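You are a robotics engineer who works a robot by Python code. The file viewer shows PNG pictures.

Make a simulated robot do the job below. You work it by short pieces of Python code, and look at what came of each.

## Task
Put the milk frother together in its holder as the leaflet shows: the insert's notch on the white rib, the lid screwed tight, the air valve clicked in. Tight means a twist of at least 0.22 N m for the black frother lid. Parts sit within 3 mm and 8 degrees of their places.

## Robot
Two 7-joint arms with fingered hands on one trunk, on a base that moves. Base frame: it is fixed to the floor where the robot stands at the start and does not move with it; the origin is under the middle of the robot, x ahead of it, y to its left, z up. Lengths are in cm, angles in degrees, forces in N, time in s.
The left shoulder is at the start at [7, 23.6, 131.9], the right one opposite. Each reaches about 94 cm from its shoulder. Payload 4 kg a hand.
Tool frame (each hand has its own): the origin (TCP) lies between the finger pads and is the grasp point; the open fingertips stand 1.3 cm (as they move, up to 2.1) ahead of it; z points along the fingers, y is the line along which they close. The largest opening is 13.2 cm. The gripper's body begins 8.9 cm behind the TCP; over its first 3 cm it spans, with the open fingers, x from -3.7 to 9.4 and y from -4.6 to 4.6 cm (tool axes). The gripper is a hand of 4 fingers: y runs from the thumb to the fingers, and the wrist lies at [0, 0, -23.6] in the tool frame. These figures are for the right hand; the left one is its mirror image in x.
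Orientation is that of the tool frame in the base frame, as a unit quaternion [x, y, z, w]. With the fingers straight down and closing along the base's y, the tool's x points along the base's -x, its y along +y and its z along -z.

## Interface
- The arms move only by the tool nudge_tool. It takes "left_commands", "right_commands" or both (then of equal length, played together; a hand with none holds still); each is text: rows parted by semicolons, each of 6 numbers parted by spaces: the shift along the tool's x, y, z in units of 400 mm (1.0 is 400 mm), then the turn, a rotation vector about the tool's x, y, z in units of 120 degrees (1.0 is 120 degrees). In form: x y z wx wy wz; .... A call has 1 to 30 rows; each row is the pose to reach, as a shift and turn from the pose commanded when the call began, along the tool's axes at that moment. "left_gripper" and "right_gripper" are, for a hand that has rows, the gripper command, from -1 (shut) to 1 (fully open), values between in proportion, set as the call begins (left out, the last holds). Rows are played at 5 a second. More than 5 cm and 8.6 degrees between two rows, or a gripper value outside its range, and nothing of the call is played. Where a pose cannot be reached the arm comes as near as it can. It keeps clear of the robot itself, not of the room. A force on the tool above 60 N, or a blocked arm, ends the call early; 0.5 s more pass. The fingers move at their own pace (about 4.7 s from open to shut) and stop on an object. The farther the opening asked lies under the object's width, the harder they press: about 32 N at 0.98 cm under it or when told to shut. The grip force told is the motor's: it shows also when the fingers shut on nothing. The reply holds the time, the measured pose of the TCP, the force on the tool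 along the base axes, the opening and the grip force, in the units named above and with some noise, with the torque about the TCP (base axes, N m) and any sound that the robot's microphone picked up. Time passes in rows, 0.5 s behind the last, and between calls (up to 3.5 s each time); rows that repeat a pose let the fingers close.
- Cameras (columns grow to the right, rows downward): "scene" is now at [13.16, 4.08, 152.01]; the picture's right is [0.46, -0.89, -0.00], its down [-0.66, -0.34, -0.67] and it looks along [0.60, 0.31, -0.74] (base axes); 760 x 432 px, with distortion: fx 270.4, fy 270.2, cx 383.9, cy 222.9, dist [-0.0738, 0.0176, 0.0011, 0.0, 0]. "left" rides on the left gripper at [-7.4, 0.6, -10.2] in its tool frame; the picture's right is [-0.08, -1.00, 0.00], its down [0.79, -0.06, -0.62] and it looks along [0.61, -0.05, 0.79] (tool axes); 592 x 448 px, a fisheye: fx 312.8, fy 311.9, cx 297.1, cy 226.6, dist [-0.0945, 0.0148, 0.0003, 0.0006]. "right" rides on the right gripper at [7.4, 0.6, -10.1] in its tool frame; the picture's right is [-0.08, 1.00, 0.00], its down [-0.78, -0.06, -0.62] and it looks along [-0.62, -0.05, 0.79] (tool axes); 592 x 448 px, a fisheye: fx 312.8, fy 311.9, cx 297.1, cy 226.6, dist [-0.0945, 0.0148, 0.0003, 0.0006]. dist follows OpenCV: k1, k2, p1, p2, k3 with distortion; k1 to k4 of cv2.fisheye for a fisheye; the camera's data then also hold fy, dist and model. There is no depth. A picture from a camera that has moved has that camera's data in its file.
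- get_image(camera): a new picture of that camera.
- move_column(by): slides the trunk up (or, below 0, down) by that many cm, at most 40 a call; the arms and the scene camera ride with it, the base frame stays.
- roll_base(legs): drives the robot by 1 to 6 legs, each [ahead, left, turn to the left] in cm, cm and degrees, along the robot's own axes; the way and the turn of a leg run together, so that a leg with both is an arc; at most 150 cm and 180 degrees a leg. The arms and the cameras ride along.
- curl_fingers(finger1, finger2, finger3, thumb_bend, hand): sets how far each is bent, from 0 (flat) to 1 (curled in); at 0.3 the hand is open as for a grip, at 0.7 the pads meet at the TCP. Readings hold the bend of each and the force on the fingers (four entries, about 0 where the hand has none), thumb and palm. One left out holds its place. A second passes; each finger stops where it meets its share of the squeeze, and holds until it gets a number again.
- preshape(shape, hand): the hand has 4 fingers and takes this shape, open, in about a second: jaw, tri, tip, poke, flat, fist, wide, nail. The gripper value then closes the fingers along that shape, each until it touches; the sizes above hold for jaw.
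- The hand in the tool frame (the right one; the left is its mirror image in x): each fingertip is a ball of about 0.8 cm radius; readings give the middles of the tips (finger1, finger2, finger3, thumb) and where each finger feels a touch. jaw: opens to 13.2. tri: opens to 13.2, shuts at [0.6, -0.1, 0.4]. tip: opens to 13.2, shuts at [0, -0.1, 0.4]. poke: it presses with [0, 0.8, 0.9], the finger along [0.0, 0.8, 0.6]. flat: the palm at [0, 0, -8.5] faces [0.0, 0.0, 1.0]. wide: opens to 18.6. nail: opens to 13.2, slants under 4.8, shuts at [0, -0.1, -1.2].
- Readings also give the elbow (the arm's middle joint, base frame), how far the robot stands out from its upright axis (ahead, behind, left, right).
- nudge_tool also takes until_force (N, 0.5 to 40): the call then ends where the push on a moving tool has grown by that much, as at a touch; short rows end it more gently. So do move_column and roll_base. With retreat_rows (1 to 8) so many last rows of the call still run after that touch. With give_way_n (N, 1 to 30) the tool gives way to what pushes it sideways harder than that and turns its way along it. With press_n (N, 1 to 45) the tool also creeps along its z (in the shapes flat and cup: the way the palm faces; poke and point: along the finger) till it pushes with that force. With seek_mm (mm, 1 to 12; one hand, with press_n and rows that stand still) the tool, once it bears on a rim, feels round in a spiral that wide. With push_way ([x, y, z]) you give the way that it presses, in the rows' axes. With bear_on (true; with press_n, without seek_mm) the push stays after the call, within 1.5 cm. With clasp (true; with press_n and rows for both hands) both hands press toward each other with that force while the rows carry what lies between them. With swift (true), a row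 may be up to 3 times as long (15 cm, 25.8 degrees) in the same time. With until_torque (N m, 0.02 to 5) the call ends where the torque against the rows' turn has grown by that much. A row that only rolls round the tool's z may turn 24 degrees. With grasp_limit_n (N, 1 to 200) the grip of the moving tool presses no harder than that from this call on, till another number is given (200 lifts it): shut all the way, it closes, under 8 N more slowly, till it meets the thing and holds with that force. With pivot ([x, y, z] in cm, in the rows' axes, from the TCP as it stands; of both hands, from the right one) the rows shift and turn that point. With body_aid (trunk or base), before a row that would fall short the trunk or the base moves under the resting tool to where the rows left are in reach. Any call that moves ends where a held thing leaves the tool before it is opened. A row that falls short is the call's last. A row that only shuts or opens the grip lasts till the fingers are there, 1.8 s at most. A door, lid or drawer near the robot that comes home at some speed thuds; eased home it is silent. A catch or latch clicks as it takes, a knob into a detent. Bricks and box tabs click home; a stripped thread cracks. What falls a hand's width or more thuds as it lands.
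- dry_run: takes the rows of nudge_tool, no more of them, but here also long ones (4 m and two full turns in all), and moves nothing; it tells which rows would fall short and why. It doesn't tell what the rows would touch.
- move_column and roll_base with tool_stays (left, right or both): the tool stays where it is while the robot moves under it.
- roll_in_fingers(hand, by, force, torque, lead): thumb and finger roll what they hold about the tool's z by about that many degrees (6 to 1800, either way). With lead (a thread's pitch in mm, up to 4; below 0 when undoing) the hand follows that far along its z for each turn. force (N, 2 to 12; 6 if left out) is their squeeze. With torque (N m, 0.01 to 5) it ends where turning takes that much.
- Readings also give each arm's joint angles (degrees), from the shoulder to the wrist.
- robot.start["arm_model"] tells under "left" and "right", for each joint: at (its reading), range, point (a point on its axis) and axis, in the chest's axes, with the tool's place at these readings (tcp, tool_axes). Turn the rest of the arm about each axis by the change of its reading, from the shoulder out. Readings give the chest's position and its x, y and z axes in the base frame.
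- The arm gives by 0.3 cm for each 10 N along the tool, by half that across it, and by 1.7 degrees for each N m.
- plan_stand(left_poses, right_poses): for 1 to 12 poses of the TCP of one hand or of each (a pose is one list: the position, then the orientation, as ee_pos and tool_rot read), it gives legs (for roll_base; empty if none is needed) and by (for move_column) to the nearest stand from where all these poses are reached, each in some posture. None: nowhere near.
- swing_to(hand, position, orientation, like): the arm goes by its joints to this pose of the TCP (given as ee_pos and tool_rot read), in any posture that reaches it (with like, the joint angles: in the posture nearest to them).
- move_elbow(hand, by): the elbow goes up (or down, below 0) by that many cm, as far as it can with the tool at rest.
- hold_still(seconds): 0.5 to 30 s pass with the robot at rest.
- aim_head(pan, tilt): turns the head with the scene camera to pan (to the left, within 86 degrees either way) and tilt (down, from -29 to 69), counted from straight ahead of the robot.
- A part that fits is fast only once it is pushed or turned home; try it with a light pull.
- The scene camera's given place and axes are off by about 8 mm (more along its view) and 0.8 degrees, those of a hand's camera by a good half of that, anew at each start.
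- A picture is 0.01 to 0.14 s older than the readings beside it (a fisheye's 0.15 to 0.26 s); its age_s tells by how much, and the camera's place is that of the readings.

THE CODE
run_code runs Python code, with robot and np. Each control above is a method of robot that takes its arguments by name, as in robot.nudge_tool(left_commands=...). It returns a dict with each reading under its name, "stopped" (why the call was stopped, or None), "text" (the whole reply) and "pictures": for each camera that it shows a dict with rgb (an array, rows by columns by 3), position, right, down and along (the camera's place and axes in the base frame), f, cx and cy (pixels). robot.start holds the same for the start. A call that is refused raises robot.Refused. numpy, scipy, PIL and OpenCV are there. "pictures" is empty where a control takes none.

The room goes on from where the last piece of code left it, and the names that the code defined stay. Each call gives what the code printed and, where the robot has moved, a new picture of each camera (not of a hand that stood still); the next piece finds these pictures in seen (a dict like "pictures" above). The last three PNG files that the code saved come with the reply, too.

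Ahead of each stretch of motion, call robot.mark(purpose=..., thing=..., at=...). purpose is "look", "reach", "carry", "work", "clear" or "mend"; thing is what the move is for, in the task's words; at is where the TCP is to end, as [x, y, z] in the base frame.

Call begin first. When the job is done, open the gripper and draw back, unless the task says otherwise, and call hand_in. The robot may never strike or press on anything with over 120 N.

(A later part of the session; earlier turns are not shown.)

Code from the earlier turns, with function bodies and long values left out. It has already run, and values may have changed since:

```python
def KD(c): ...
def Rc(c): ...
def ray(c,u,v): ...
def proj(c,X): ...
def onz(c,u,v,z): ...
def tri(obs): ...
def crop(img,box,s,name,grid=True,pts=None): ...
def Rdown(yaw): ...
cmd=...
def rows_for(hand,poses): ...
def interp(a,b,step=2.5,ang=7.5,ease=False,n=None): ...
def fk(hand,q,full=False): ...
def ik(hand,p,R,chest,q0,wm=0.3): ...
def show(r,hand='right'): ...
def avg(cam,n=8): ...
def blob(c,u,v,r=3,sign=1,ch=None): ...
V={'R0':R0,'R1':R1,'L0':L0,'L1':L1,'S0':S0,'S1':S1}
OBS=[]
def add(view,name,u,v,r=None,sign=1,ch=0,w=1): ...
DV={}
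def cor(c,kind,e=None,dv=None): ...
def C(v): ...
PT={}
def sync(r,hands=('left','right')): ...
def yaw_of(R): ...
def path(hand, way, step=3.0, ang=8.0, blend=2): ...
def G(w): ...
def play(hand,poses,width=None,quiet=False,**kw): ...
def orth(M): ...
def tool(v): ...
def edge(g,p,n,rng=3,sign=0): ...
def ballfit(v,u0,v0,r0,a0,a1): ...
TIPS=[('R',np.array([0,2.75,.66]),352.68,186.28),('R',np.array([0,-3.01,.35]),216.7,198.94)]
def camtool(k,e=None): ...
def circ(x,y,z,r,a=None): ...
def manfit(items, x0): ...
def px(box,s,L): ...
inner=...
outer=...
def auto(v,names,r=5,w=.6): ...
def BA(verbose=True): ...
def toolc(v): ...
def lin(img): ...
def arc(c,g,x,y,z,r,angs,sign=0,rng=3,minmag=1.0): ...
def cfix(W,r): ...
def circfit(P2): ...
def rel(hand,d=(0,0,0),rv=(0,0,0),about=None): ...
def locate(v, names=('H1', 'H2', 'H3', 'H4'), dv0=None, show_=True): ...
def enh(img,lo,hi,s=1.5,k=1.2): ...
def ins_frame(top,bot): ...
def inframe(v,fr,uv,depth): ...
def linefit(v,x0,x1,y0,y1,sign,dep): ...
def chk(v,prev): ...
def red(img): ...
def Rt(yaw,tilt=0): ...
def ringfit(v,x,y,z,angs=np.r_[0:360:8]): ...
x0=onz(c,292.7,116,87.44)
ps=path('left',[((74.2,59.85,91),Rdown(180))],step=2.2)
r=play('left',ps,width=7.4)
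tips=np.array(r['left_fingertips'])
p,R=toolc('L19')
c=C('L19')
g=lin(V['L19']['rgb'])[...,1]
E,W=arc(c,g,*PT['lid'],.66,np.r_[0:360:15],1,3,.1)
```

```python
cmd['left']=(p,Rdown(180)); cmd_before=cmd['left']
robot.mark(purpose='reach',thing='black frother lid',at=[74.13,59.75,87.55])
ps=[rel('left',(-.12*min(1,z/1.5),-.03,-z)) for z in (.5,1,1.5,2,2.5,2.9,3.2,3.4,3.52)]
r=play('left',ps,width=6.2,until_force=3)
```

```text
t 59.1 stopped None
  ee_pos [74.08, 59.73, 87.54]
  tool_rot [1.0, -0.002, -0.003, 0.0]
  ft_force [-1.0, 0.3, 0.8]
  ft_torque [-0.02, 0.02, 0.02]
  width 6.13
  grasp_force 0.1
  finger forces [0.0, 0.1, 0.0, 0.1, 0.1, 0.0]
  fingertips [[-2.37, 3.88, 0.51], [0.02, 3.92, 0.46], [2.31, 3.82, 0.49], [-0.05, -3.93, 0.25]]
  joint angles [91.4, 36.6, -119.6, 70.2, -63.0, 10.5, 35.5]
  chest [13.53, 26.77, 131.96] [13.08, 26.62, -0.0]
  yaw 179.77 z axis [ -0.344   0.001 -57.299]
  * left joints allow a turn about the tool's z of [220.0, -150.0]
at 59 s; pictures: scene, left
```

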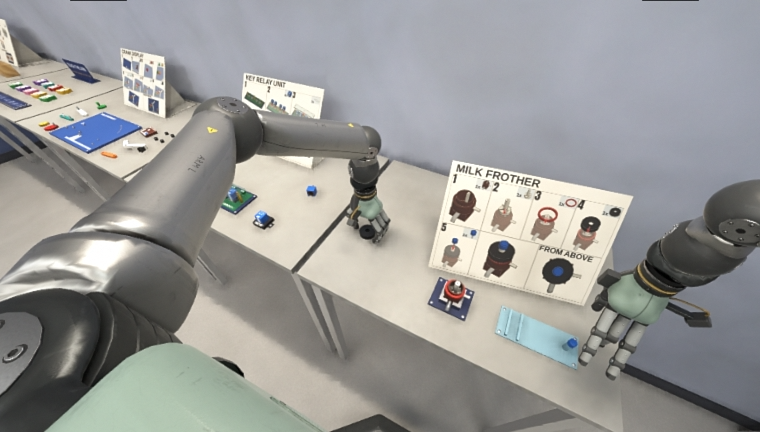

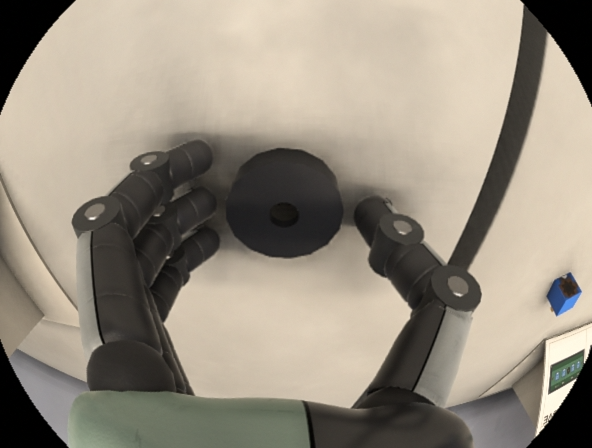

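```python
V['L20']=avg('left',12); ct=camtool('L')
def lid_tool(v,x0=(0,0,0.1),angs_top=np.r_[-60:61:5],angs_bot=np.r_[130:231:5],name='a.png'):
    ct=camtool('L'); g=lin(V[v]['rgb'])[...,1]; g2=V[v]['rgb'].mean(2)
    Et,Wt=arc(ct,g2,*x0,2.54,angs_top,0,5,.5); Eb,Wb=arc(ct,g2,x0[0],x0[1],x0[2]+1.35,2.54,angs_bot,0,5,.5); Eh,Wh=arc(ct,g2,*x0,.66,np.r_[0:360:15],0,4,.5)
    crop(V[v]['rgb']*1.5,(180,120,400,280),5.5,name,pts=list(Et)+list(Eb)+list(Eh)); return Et,Eb,Eh
Et,Eb,Eh=lid_tool('L20',angs_top=np.r_[-95:96:5])
for z in (-.1,0.1,.3):
    print(z,circfit([onz(ct,*e,z) for e in Et]),circfit([onz(ct,*e,z) for e in Eh]),cfix(np.array([onz(ct,*e,z+1.35) for e in Eb]),2.545))
print(tool('L20')[0],tool('L19')[0])
```

```text
-0.1 (array([-0.049,  0.048,  2.484]), np.float64(0.018504456705822916)) (array([-0.068,  0.052,  0.636]), np.float64(0.014860894036106211)) (array([0.006, 0.049]), np.float64(0.018799363839395577))
0.1 (array([0.099, 0.045, 2.531]), np.float64(0.01885571756638452)) (array([0.079, 0.05 , 0.648]), np.float64(0.015143537022263136)) (array([0.09 , 0.048]), np.float64(0.01626225289747382))
0.3 (array([0.247, 0.043, 2.578]), np.float64(0.019206991906677143)) (array([0.226, 0.047, 0.66 ]), np.float64(0.01542621249575222)) (array([0.173, 0.047]), np.float64(0.015055938176801863))
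[74.15  59.777 87.49 ] [74.329 59.836 91.081]
at 59 s; pictures: a.png
```

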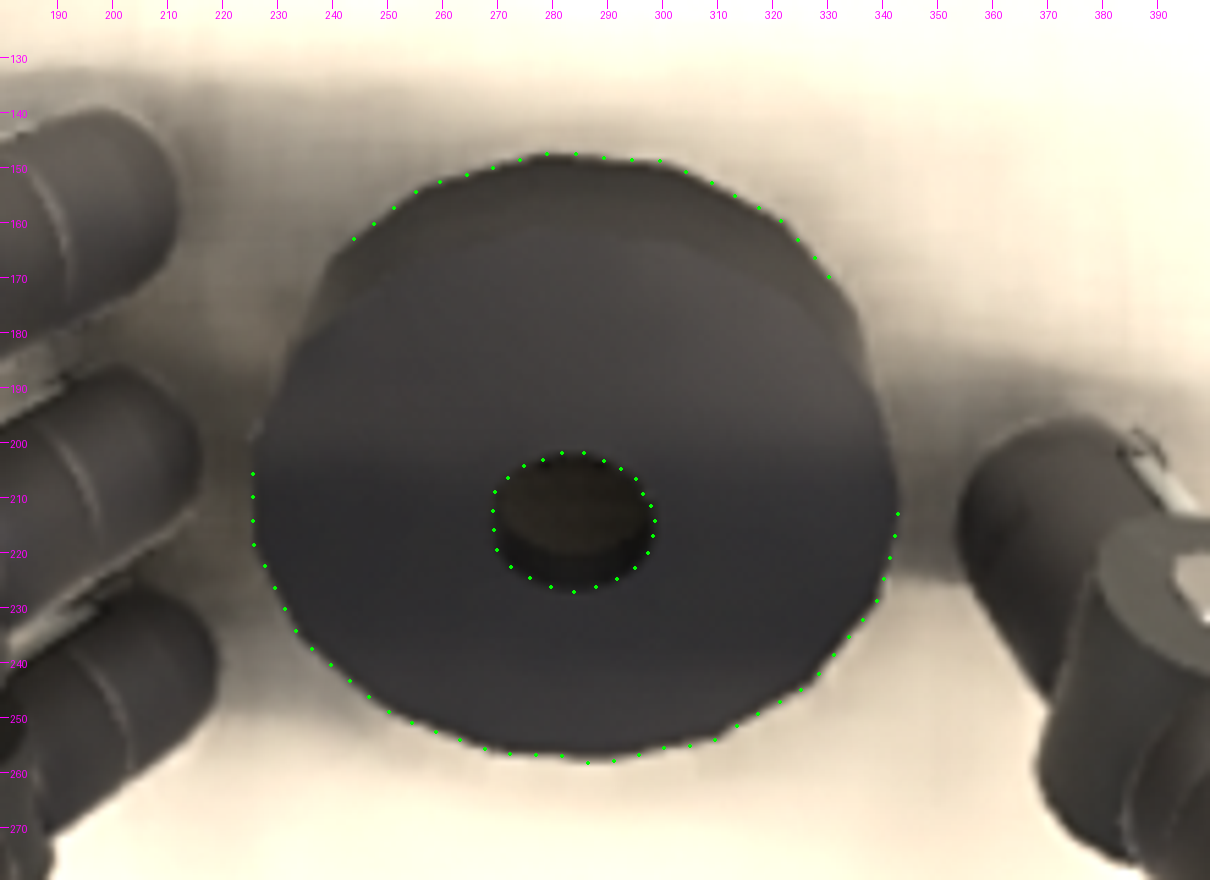

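```python
tgt=rel('left',(.08,0,-.16))
r=play('left',[tgt]*6,width=0,grasp_limit_n=20)
```

```text
t 60.8 stopped None
  ee_pos [74.19, 59.72, 87.52]
  tool_rot [1.0, -0.002, -0.002, 0.001]
  ft_force [-0.4, -0.9, 3.5]
  ft_torque [-0.04, 0.06, 0.03]
  width 4.33
  grasp_force 3.0
  finger forces [2.0, 0.0, 1.0, 0.1, 1.4, 0.0]
  fingertips [[-2.28, 2.07, 0.5], [0.01, 3.35, 0.44], [2.37, 2.18, 0.46], [-0.05, -3.59, 0.3]]
  joint angles [91.2, 36.4, -119.6, 69.6, -62.9, 10.8, 35.3]
  chest [13.5, 26.75, 131.97] [13.08, 26.63, -0.0]
  yaw 179.77 z axis [ -0.229  -0.114 -57.299]
  * left_mean force [0.13, -0.24, 2.16]
  * left_touch [[-1.98, 1.79, 1.15], None, [2.09, 1.82, 0.95], [-0.09, -2.71, 0.31]]
  * right_mean force [-0.05, -0.15, 0.1]
  * left joints allow a turn about the tool's z of [220.0, -150.0]
at 61 s; pictures: scene, left
```

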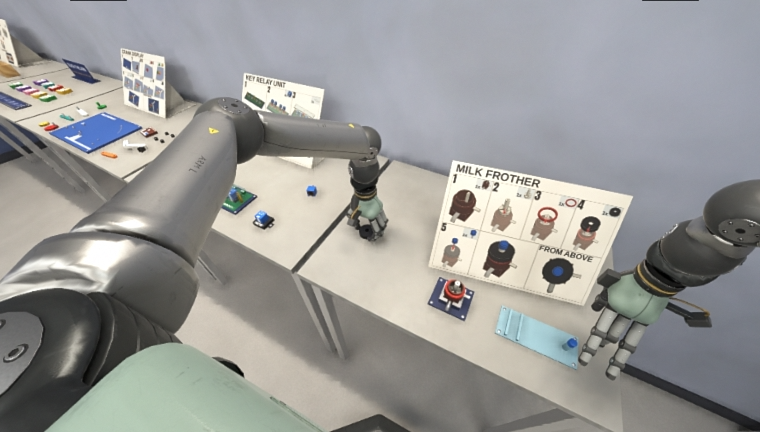

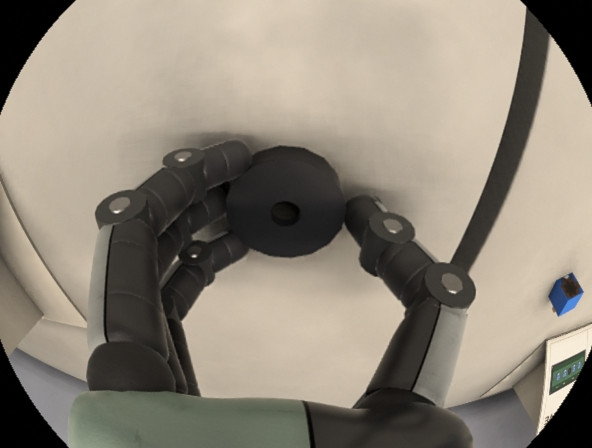

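```python
V['L21']=avg('left',12)
Et,Eb,Eh=lid_tool('L21',x0=(0,-.1,-.05),angs_top=np.r_[-65:26:5],angs_bot=np.r_[160:236:5])
for z in (-.25,-.05,.15):
    print(z,circfit([onz(ct,*e,z) for e in Et]),circfit([onz(ct,*e,z) for e in Eh]),cfix(np.array([onz(ct,*e,z+1.35) for e in Eb]),2.545))
print(tool('L21')[0])
```

```text
-0.25 (array([-0.19 , -0.026,  2.438]), np.float64(0.015387559790464425)) (array([-0.24 ,  0.006,  0.635]), np.float64(0.01252166506236586)) (array([-0.172,  0.018]), np.float64(0.015305948177513448))
-0.05 (array([-0.042, -0.03 ,  2.485]), np.float64(0.015684758028059576)) (array([-0.094,  0.003,  0.648]), np.float64(0.01276291800134314)) (array([-0.086, -0.002]), np.float64(0.015061324264551418))
0.15 (array([ 0.105, -0.034,  2.532]), np.float64(0.015982018940516048)) (array([ 0.052, -0.001,  0.66 ]), np.float64(0.013004190632718455)) (array([ 0.   , -0.021]), np.float64(0.015497075186173536))
[74.371 59.707 87.478]
at 61 s; pictures: a.png
```

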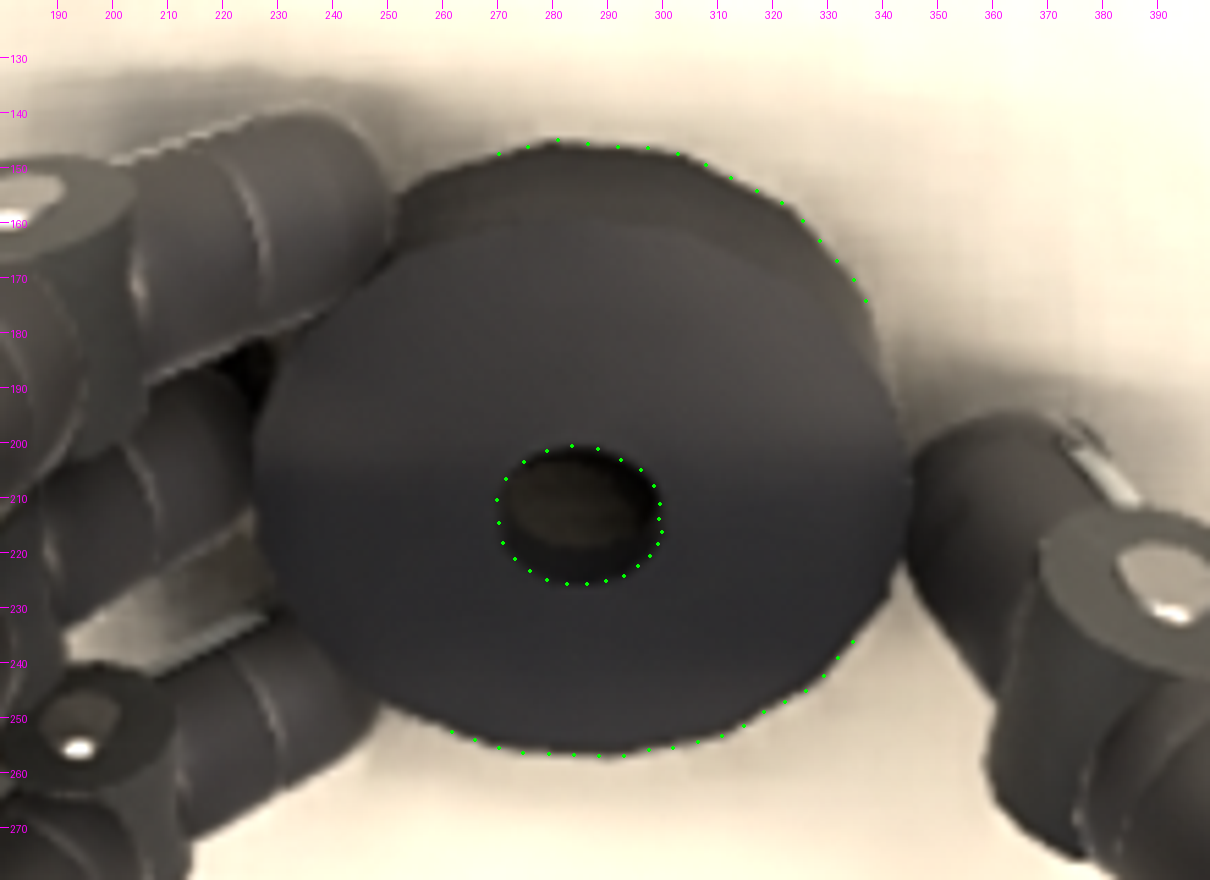

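```python
r=play('left',[rel('left',(0,0,.1)),rel('left',(0,0,.18))])
V['L22']=avg('left',8)
Et,Eb,Eh=lid_tool('L22',x0=(0,-.1,.05),angs_top=np.r_[-65:26:5],angs_bot=np.r_[160:236:5])
for z in (-.25,-.05,.15):
    print(z,circfit([onz(ct,*e,z) for e in Et]),circfit([onz(ct,*e,z) for e in Eh]),cfix(np.array([onz(ct,*e,z+1.35) for e in Eb]),2.545))
```

```text
t 61.5 stopped None
  ee_pos [74.21, 59.88, 87.48]
  tool_rot [1.0, -0.002, -0.003, 0.0]
  ft_force [-0.2, 0.3, -0.1]
  ft_torque [-0.04, 0.01, 0.04]
  width 3.96
  grasp_force 20.1
  finger forces [7.5, 5.8, 6.1, 0.1, 18.7, 0.0]
  fingertips [[-2.28, 2.07, 0.5], [-0.04, 3.07, 0.5], [2.28, 1.97, 0.43], [-0.04, -3.2, 0.24]]
  joint angles [91.3, 36.4, -119.6, 69.8, -63.0, 10.7, 35.4]
  chest [13.53, 26.77, 131.96] [13.08, 26.63, -0.0]
  yaw 179.77 z axis [ -0.344   0.001 -57.299]
  * left_touch [[-1.91, 1.72, 0.52], [0.17, 2.6, 0.48], [1.88, 1.58, 0.49], [-0.08, -2.54, 0.3]]
  * left joints allow a turn about the tool's z of [220.0, -150.0]
-0.25 (array([-0.155, -0.023,  2.44 ]), np.float64(0.019495248552267128)) (array([-0.225,  0.028,  0.639]), np.float64(0.013139466598646368)) (array([-0.176,  0.024]), np.float64(0.014222452743686961))
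-0.05 (array([-0.008, -0.027,  2.487]), np.float64(0.01987143093860001)) (array([-0.079,  0.025,  0.651]), np.float64(0.013392350334258493)) (array([-0.09 ,  0.006]), np.float64(0.014582619587794894))
0.15 (array([ 0.14 , -0.03 ,  2.534]), np.float64(0.02024765066318337)) (array([0.068, 0.022, 0.663]), np.float64(0.013645235772537418)) (array([-0.004, -0.012]), np.float64(0.015623087161395812))
at 62 s; pictures: scene, left, a.png
```

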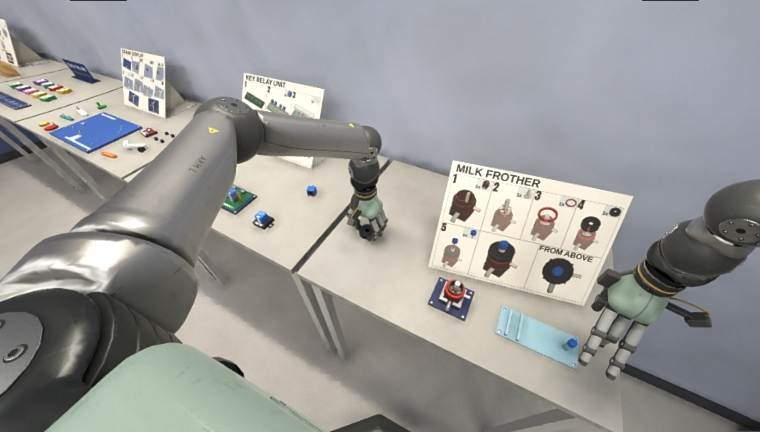

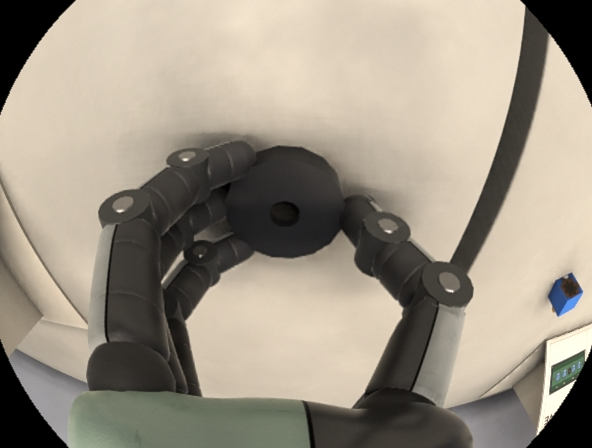

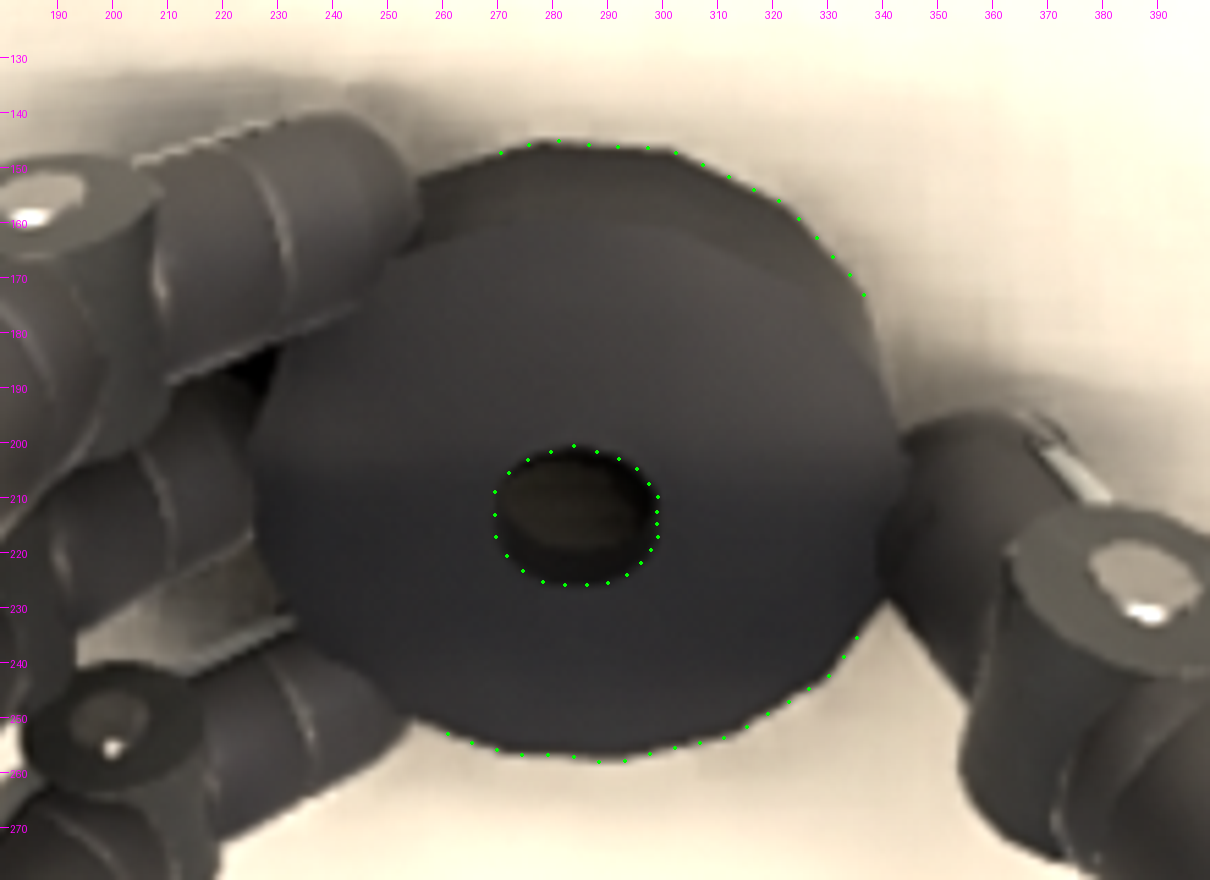

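```python
cmd['left']=(np.array([74.22,59.78,87.52]),Rdown(180))
robot.mark(purpose='carry',thing='black frother lid',at=[64.78,29.3,93.2])
ps=path('left',[((74.0,59.0,91),Rdown(183)),((68,42,98),Rdown(225)),((64.78,29.3,98),Rdown(252)),((64.78,29.3,95.9),Rdown(252))],step=2.4)
print(len(ps)); print(robot.dry_run(left_commands=rows_for('left',ps+[((64.78,29.3,93),Rdown(y)) for y in (252,170,90,10,-60)]))['text'])
r=play('left',ps)
```

```text
18
left hand would fall short: row 23 (row 23: joint 5, 7 at its end (1 is at the shoulder); short by 0.3 cm and 20.0 degrees; another posture of the arm reaches the last pose; with body_aid the robot looks for a place from which the rows are in reach)
left fingertips at the last pose, as now bent (base frame): [[67.8, 28.4, 92.6], [67.5, 30.9, 92.6], [65.4, 32.3, 92.6], [62.0, 27.7, 92.8]]
t 66.3 stopped None
  ee_pos [64.82, 29.27, 96.02]
  tool_rot [0.809, 0.588, -0.001, 0.0]
  ft_force [-0.4, 0.2, -0.6]
  ft_torque [-0.01, -0.04, -0.04]
  width 3.95
  grasp_force 20.4
  finger forces [7.5, 6.0, 6.1, 0.0, 18.7, 0.0]
  fingertips [[-2.34, 2.05, 0.51], [-0.04, 3.07, 0.5], [2.28, 1.97, 0.43], [-0.04, -3.2, 0.24]]
  joint angles [98.1, 12.1, -109.0, 91.9, -72.3, 7.2, 151.6]
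  chest [13.53, 26.66, 131.87] [13.07, 26.62, -0.0]
  yaw -107.98 z axis [ -0.093  -0.067 -57.3  ]
  * left_touch [[-1.93, 1.54, 0.39], [0.14, 2.59, 0.5], [1.82, 1.62, 0.46], [-0.07, -2.63, 0.3]]
  * left joints allow a turn about the tool's z of [340.0, -20.0]
at 66 s; pictures: scene, left
```

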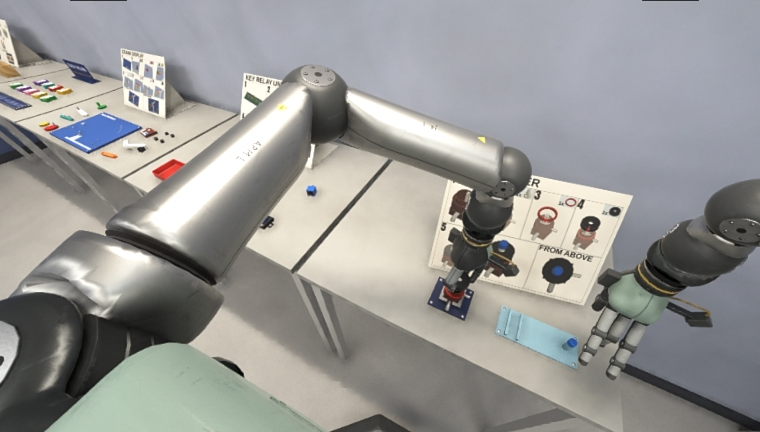

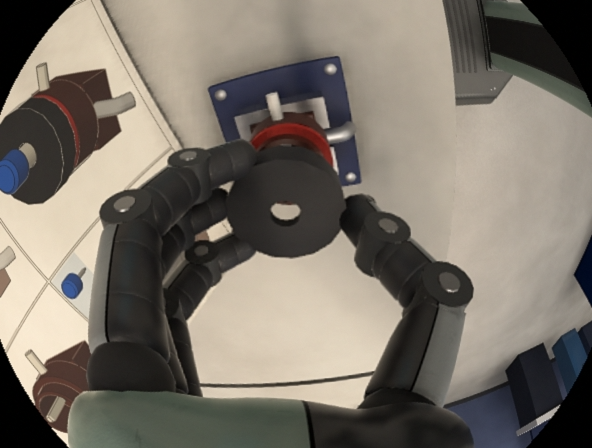

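```python
V['L23']=avg('left',12); V['R23']=avg('right',12); V['S23']=avg('scene',3)
Et,Eb,Eh=lid_tool('L23',x0=(-.04,0,0),angs_top=np.r_[-65:26:5],angs_bot=np.r_[160:236:5])
for z in (-.05,.15):
    print(z,circfit([onz(ct,*e,z) for e in Et]),circfit([onz(ct,*e,z) for e in Eh]),cfix(np.array([onz(ct,*e,z+1.35) for e in Eb]),2.545))
c=cor(V['L23'],'L'); print(tool('L23')[0])
crop(V['L23']['rgb']*1.3,(170,50,410,280),5,'a.png',pts=proj(c,[PT[k] for k in ('H1','H2','H3','H4','stem')]))
crop(V['R23']['rgb']*1.2,(275,285,375,395),9,'b.png')
crop(V['S23']['rgb'],(420,245,495,325),12,'c.png')
```

```text
-0.05 (array([-0.065, -0.038,  2.529]), np.float64(0.020092365048713343)) (array([-0.055, -0.001,  0.618]), np.float64(0.05704012111180145)) (array([-0.12 , -0.032]), np.float64(0.05248302649355112))
0.15 (array([ 0.082, -0.042,  2.576]), np.float64(0.0204718721194488)) (array([ 0.092, -0.004,  0.63 ]), np.float64(0.05812097297474413)) (array([-0.035, -0.042]), np.float64(0.0554796628461448))
[64.686 29.289 96.065]
at 66 s; pictures: a.png, b.png, c.png
```

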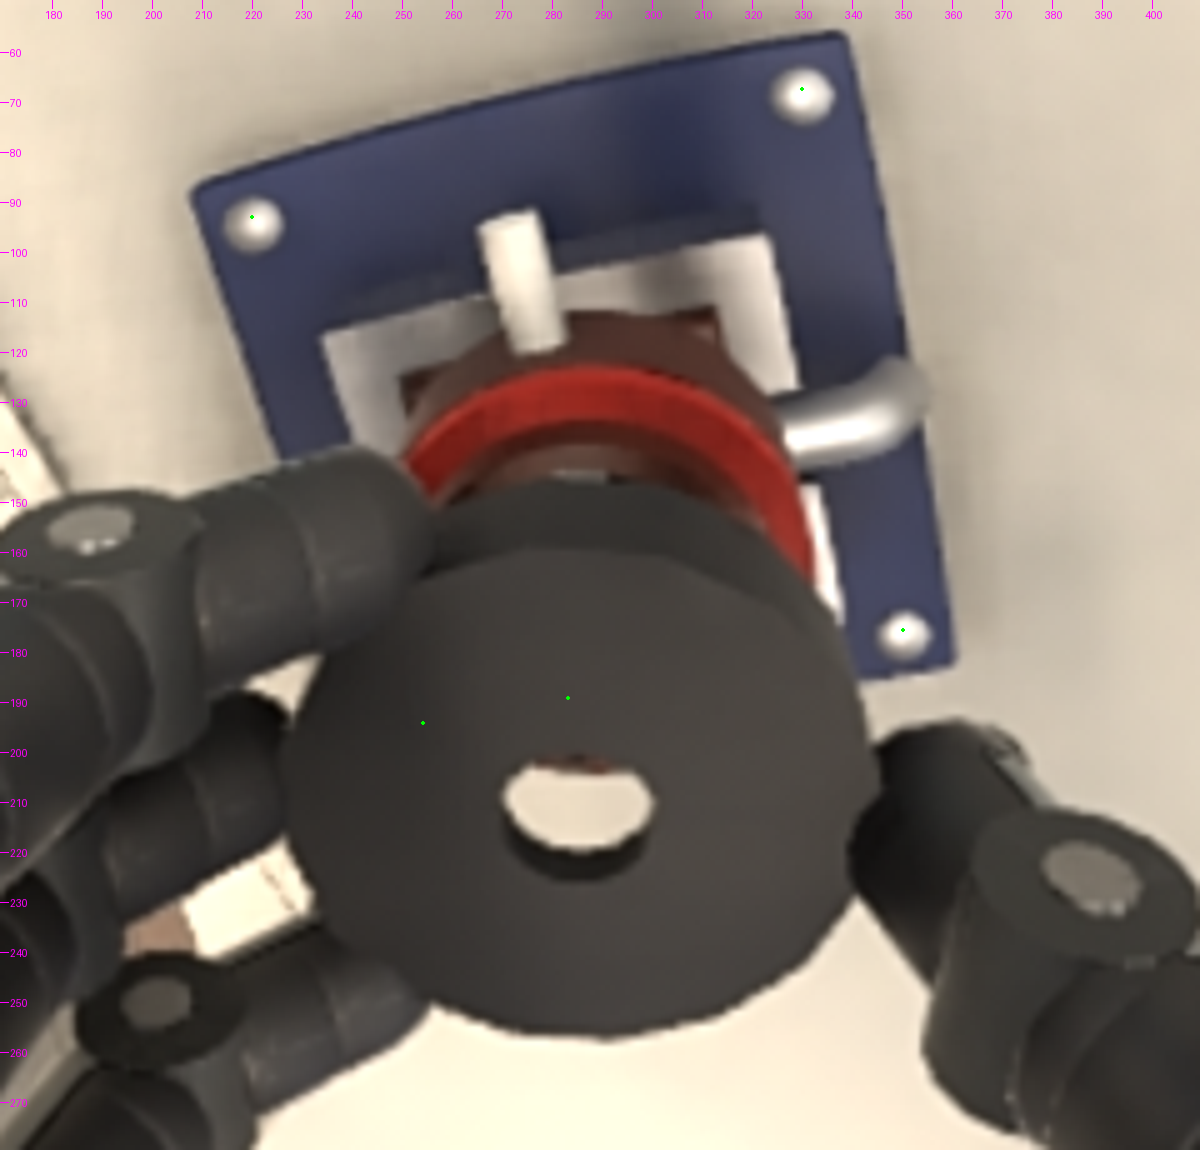

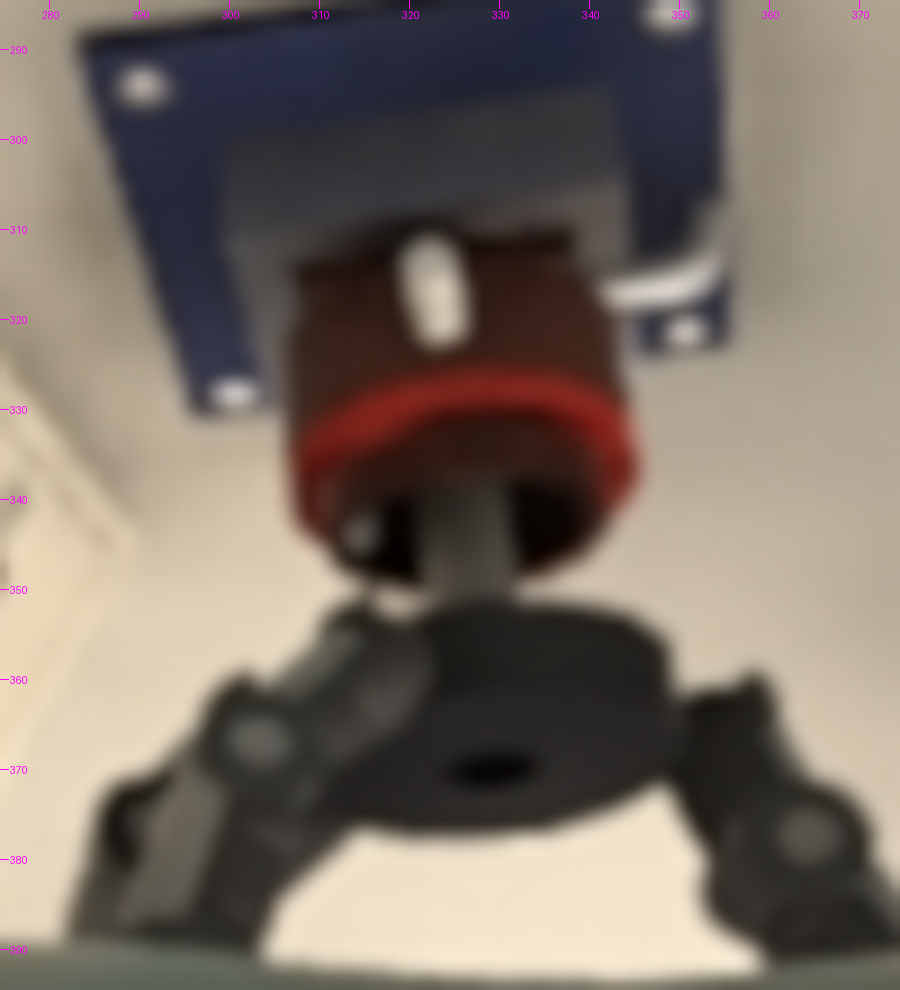

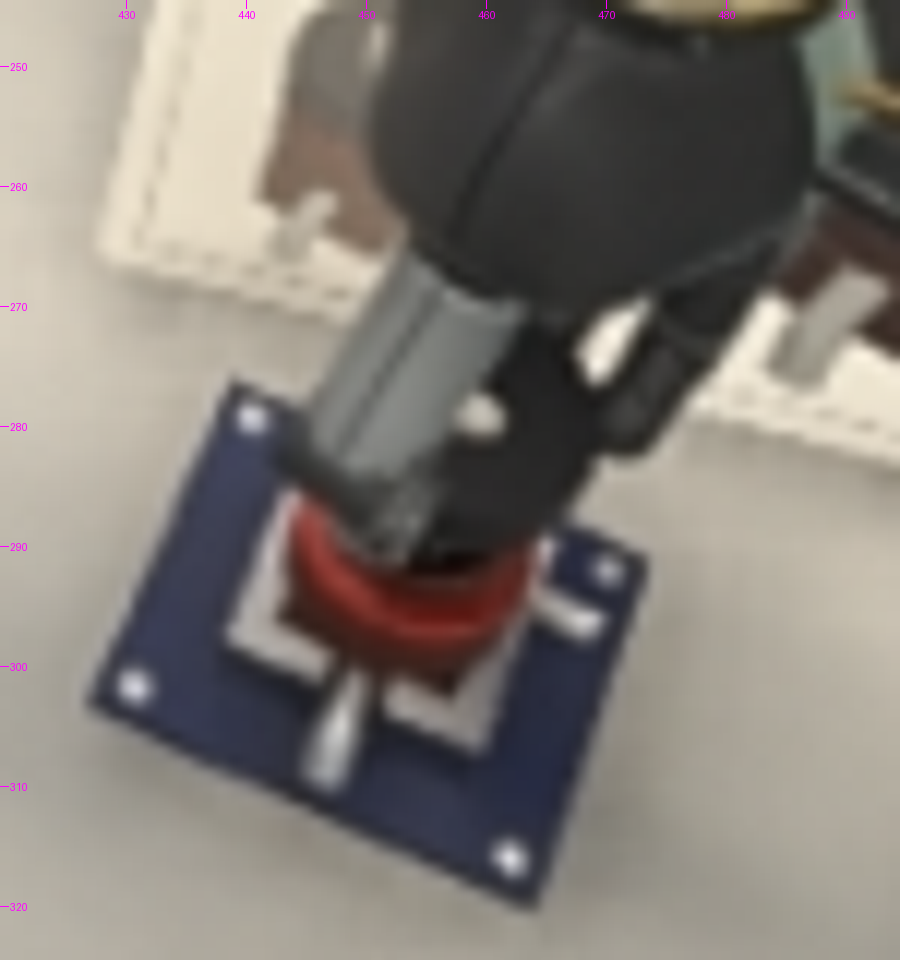

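```python
for n,u,v_ in (('H1',330,68.6),('H2',220.3,94.3),('H3',350.2,176.3),('lid2',285,213.2)): add('L23',n,u,v_)
for n,u,v_ in (('H2',290.2,294),('H1',348.8,286),('H4',300.5,328.3),('H3',350.6,321.5),('lid2',329,370)): add('R23',n,u,v_)
DV['R23']=DV['R17']; auto('R23',['T1','T2','T3','T4'])
for n,u,v_ in (('H4',440.4,279.2),('H3',430.6,301.7),('H1',462,316),('H2',470,292)): add('S23',n,u,v_)
add('S23','lid2',459.7,278.7,w=.7)
BA(False)
for k in ('lid2','stem','rib','H1','H2','H3','H4'): print(k,PT[k])
p,R=toolc('L23'); print('tool',p,R.apply([0,0,1]),R.inv().apply(PT['lid2']-p))
print(manfit(inner,[64.7,29.3,92.3,1.8]),manfit(outer,[64.7,29.3,92.3,1.8]))
c=C('L23'); z=PT['lid2'][2]
E,W=arc(c,V['L23']['rgb'].mean(2),*PT['lid2'],2.54,np.r_[45:140:4,215:285:4],0,3,.5); print('lid top',circfit(W))
for zz in (91.3,91.45): 
    E,W=arc(c,red(V['L23']['rgb']),64.77,29.3,zz,2.05,np.r_[190:300:4],1,3,.5); print('ring in',zz,circfit(W),cfix(W,2.05))
for vv in ('R15','R16','R17','L17'):
    o=[a for a in OBS if a[:2]==(vv,'stem')][0]; print(vv,[onz(C(vv),o[2],o[3],zz) for zz in (93.95,94.1)])
```

```text
lid2 [64.671 29.093 96.124]
stem [64.817 29.262 93.998]
rib [66.259 29.338 92.046]
H1 [60.988 25.155 86.625]
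H2 [68.387 25.092 86.629]
H3 [61.051 33.536 86.627]
H4 [68.458 33.492 86.626]
tool [64.704 29.201 96.086] [-0.001 -0.001 -1.   ] [-0.113  0.002 -0.038]
(array([64.765, 29.338, 92.239,  1.593]), np.float64(0.042731282295508106)) (array([64.779, 29.34 , 92.202,  2.037]), np.float64(0.05038501940133224))
lid top (array([64.662, 29.126,  2.556]), np.float64(0.01845803385681236))
ring in 91.3 (array([64.727, 29.403,  2.056]), np.float64(0.007683869139819131)) (array([64.725, 29.397]), np.float64(0.007634157657593483))
ring in 91.45 (array([64.702, 29.323,  2.03 ]), np.float64(0.007293147628729265)) (array([64.711, 29.344]), np.float64(0.008149586088951829))
R15 [array([64.843, 29.238, 93.95 ]), array([64.767, 29.313, 94.1  ])]
R16 [array([64.844, 29.23 , 93.95 ]), array([64.749, 29.322, 94.1  ])]
R17 [array([64.819, 29.442, 93.95 ]), array([64.806, 29.143, 94.1  ])]
L17 [array([64.801, 29.194, 93.95 ]), array([64.843, 29.398, 94.1  ])]
at 66 s; pictures: none, as the robot has not moved
```

```python
cmd_before=cmd['left']
ps=[rel('left',(.08,.13,-.4)),rel('left',(.12,.19,-.85)),rel('left',(.12,.19,-1.25))]
ps+=interp(ps[-1],rel('left',(.12,.19,-3.6)),step=.2)
r=play('left',ps,until_force=5)
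```

```text
t 68.2 stopped stopped in row 7 (left hand): the force on the tool changed by as much as was asked; the commanded pose now lies on the row's line, as far along as the tool got
  ee_pos [64.97, 29.52, 94.54]
  tool_rot [0.809, 0.588, -0.001, 0.0]
  ft_force [0.8, -0.5, 2.3]
  ft_torque [-0.03, -0.02, 0.02]
  width 3.92
  grasp_force 20.0
  finger forces [8.0, 6.1, 6.4, 0.1, 18.7, 0.0]
  fingertips [[-2.34, 2.05, 0.51], [-0.04, 3.07, 0.5], [2.28, 1.97, 0.43], [-0.04, -3.2, 0.24]]
  joint angles [97.2, 11.9, -110.9, 91.1, -70.2, 6.5, 151.0]
  chest [13.51, 26.65, 131.89] [13.08, 26.62, -0.0]
  yaw -107.98 z axis [ -0.093  -0.067 -57.3  ]
  * left_touch [[-1.88, 1.64, 0.5], [0.09, 2.59, 0.55], [1.96, 1.56, 0.49], [-0.11, -2.61, 0.32]]
  * left joints allow a turn about the tool's z of [340.0, -20.0]
  * stopped in row 7 (left hand) the force on the tool changed by as much as was asked; the commanded pose now lies on the row's line, as far along as the tool got
at 68 s; pictures: scene, left
```

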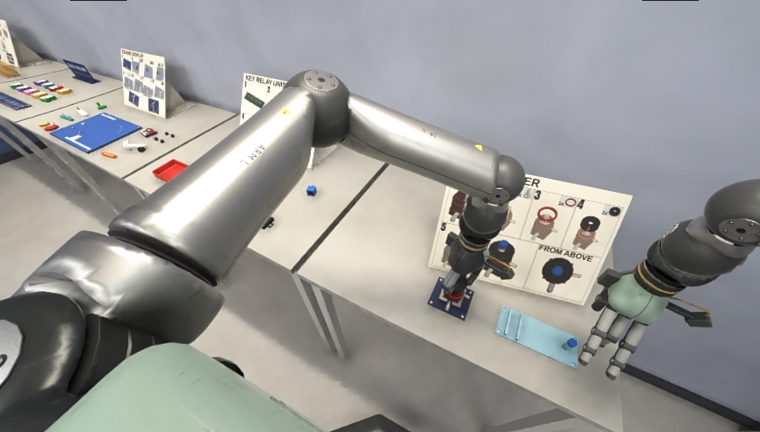

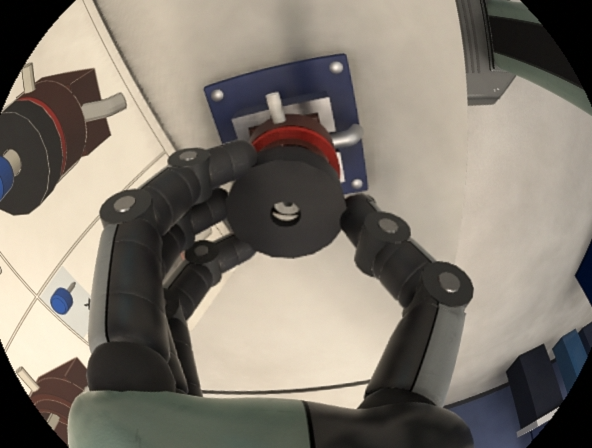

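```python
def lidchk(n,prev):
    V['L%d'%n]=avg('left',10); V['R%d'%n]=avg('right',12); V['S%d'%n]=avg('scene',3)
    print(tool('L%d'%n)[0],tool('L%d'%n)[0]-tool('L%d'%prev)[0])
    crop(V['L%d'%n]['rgb']*1.4,(180,70,400,280),5,'a.png')
    crop(V['R%d'%n]['rgb']*1.5,(280,290,375,380),10,'b.png')
    crop(V['S%d'%n]['rgb'],(420,255,495,325),12,'c.png')
lidchk(24,23)
locate('L24',('H1','H2','H3'),DV['L23']); p,R=toolc('L24'); print(p,p+R.apply([-.1,0,-.04]))
```

```text
[64.937 29.496 94.492] [ 0.251  0.207 -1.573]
L24 shift [0.04  0.035 0.083] [-0.014  0.01  -0.08 ] res [ 0.059  0.065 -0.2    0.104  0.136 -0.143]
[64.976 29.534 94.578] [64.945 29.439 94.618]
at 68 s; pictures: a.png, b.png, c.png
```

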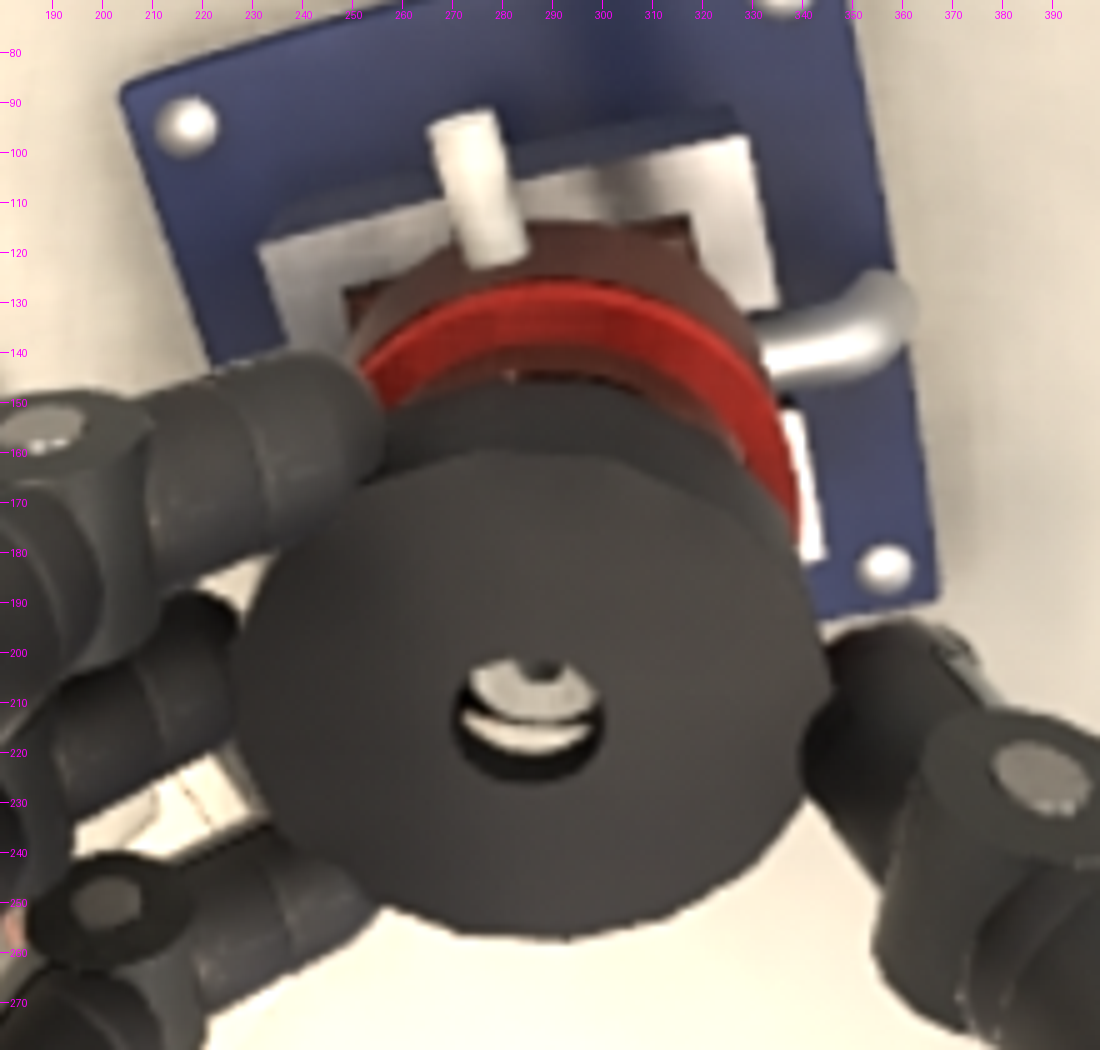

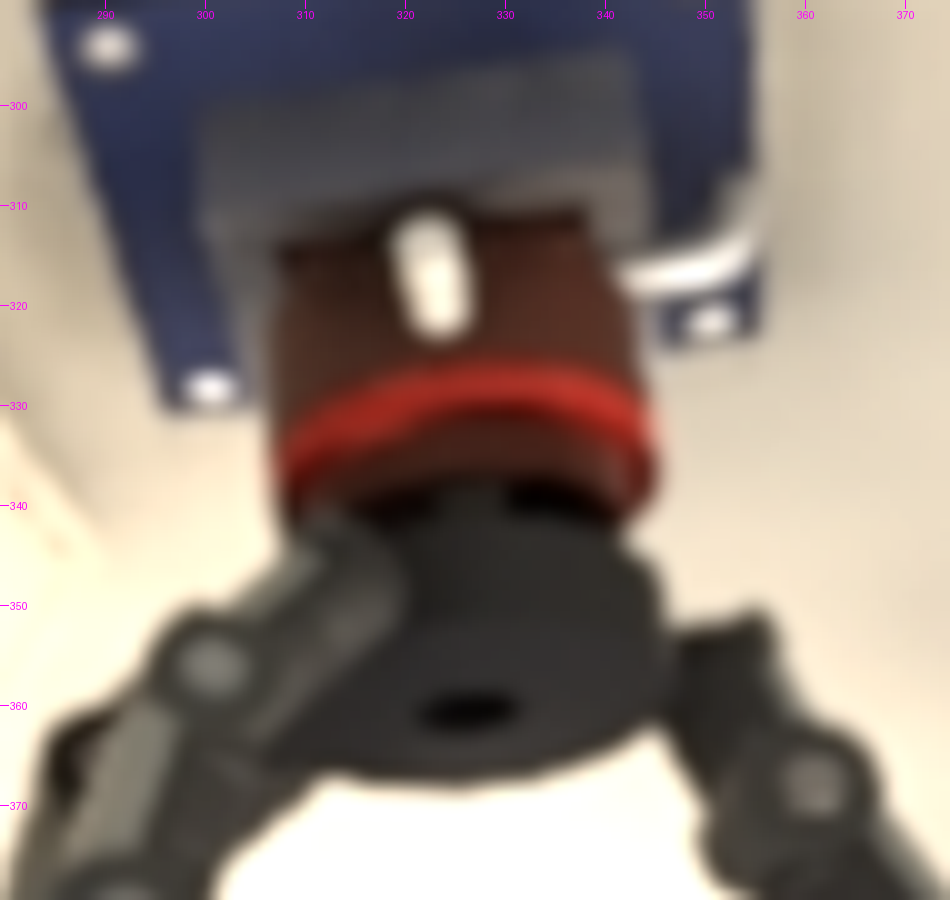

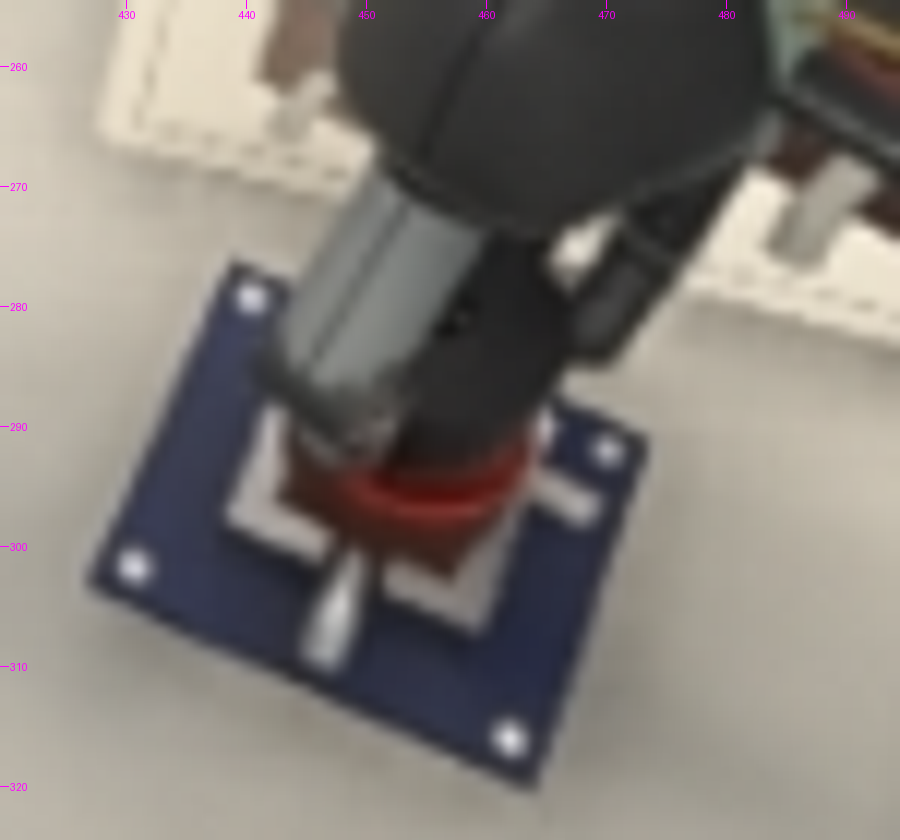

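```python
cmd['left']=(cmd['left'][0],cmd_before[1])
ps=[rel('left',(-.06,-.07,.12)),rel('left',(-.15,-.19,.12)),rel('left',(-.15,-.19,-.05))]
ps+=interp(ps[-1],rel('left',(-.15,-.17,-2.05)),step=.2)
r=play('left',ps,until_force=5)
```

```text
t 71.0 stopped stopped in row 12 (left hand): the force on the tool changed by as much as was asked; the commanded pose now lies on the row's line, as far along as the tool got
  ee_pos [64.85, 29.34, 93.42]
  tool_rot [0.809, 0.588, -0.001, 0.0]
  ft_force [-0.7, -0.2, 0.0]
  ft_torque [0.02, 0.0, -0.02]
  width 4.0
  grasp_force 19.8
  finger forces [7.8, 7.1, 6.4, 0.1, 20.1, 0.0]
  fingertips [[-2.34, 2.05, 0.51], [-0.04, 3.07, 0.5], [2.32, 1.89, 0.48], [0.01, -3.34, 0.26]]
  joint angles [96.0, 11.5, -111.1, 90.4, -69.8, 5.5, 150.8]
  chest [13.52, 26.65, 131.88] [13.07, 26.63, -0.0]
  yaw -107.98 z axis [ -0.093  -0.067 -57.3  ]
  * left_touch [[-1.89, 1.62, 0.48], [0.04, 2.48, 0.51], [1.92, 1.6, 0.5], [-0.04, -2.67, 0.3]]
  * left joints allow a turn about the tool's z of [340.0, -20.0]
  * stopped in row 12 (left hand) the force on the tool changed by as much as was asked; the commanded pose now lies on the row's line, as far along as the tool got
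at 71 s; pictures: scene, left
```

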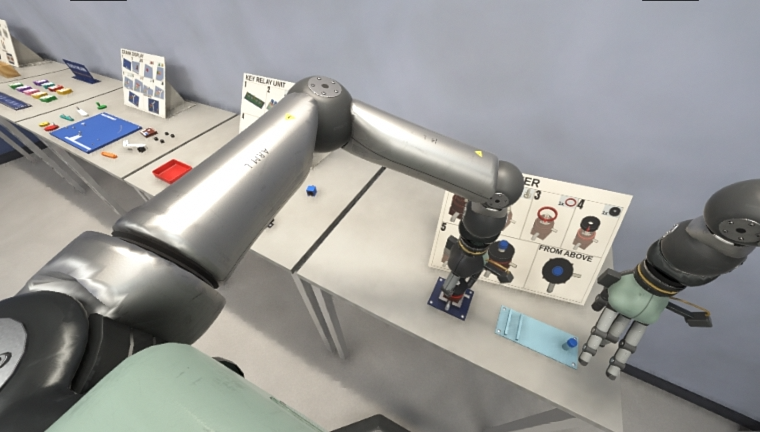

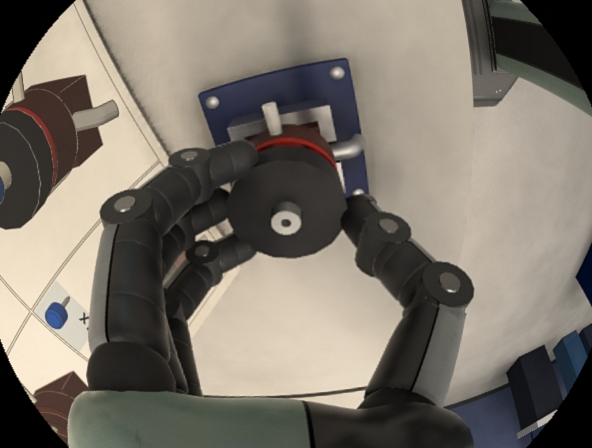

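```python
lidchk(25,24)
locate('L25',('H1','H2','H3'),DV['L24']); p,R=toolc('L25'); print(p,p+R.apply([-.1,0,-.04]))
```

```text
[64.857 29.326 93.404] [-0.08  -0.17  -1.089]
L25 shift [ 0.011 -0.004  0.17 ] [-0.069  0.036 -0.006] res [-0.163 -0.063 -0.015 -0.091  0.203  0.223]
[64.864 29.337 93.583] [64.833 29.242 93.623]
at 71 s; pictures: a.png, b.png, c.png
```

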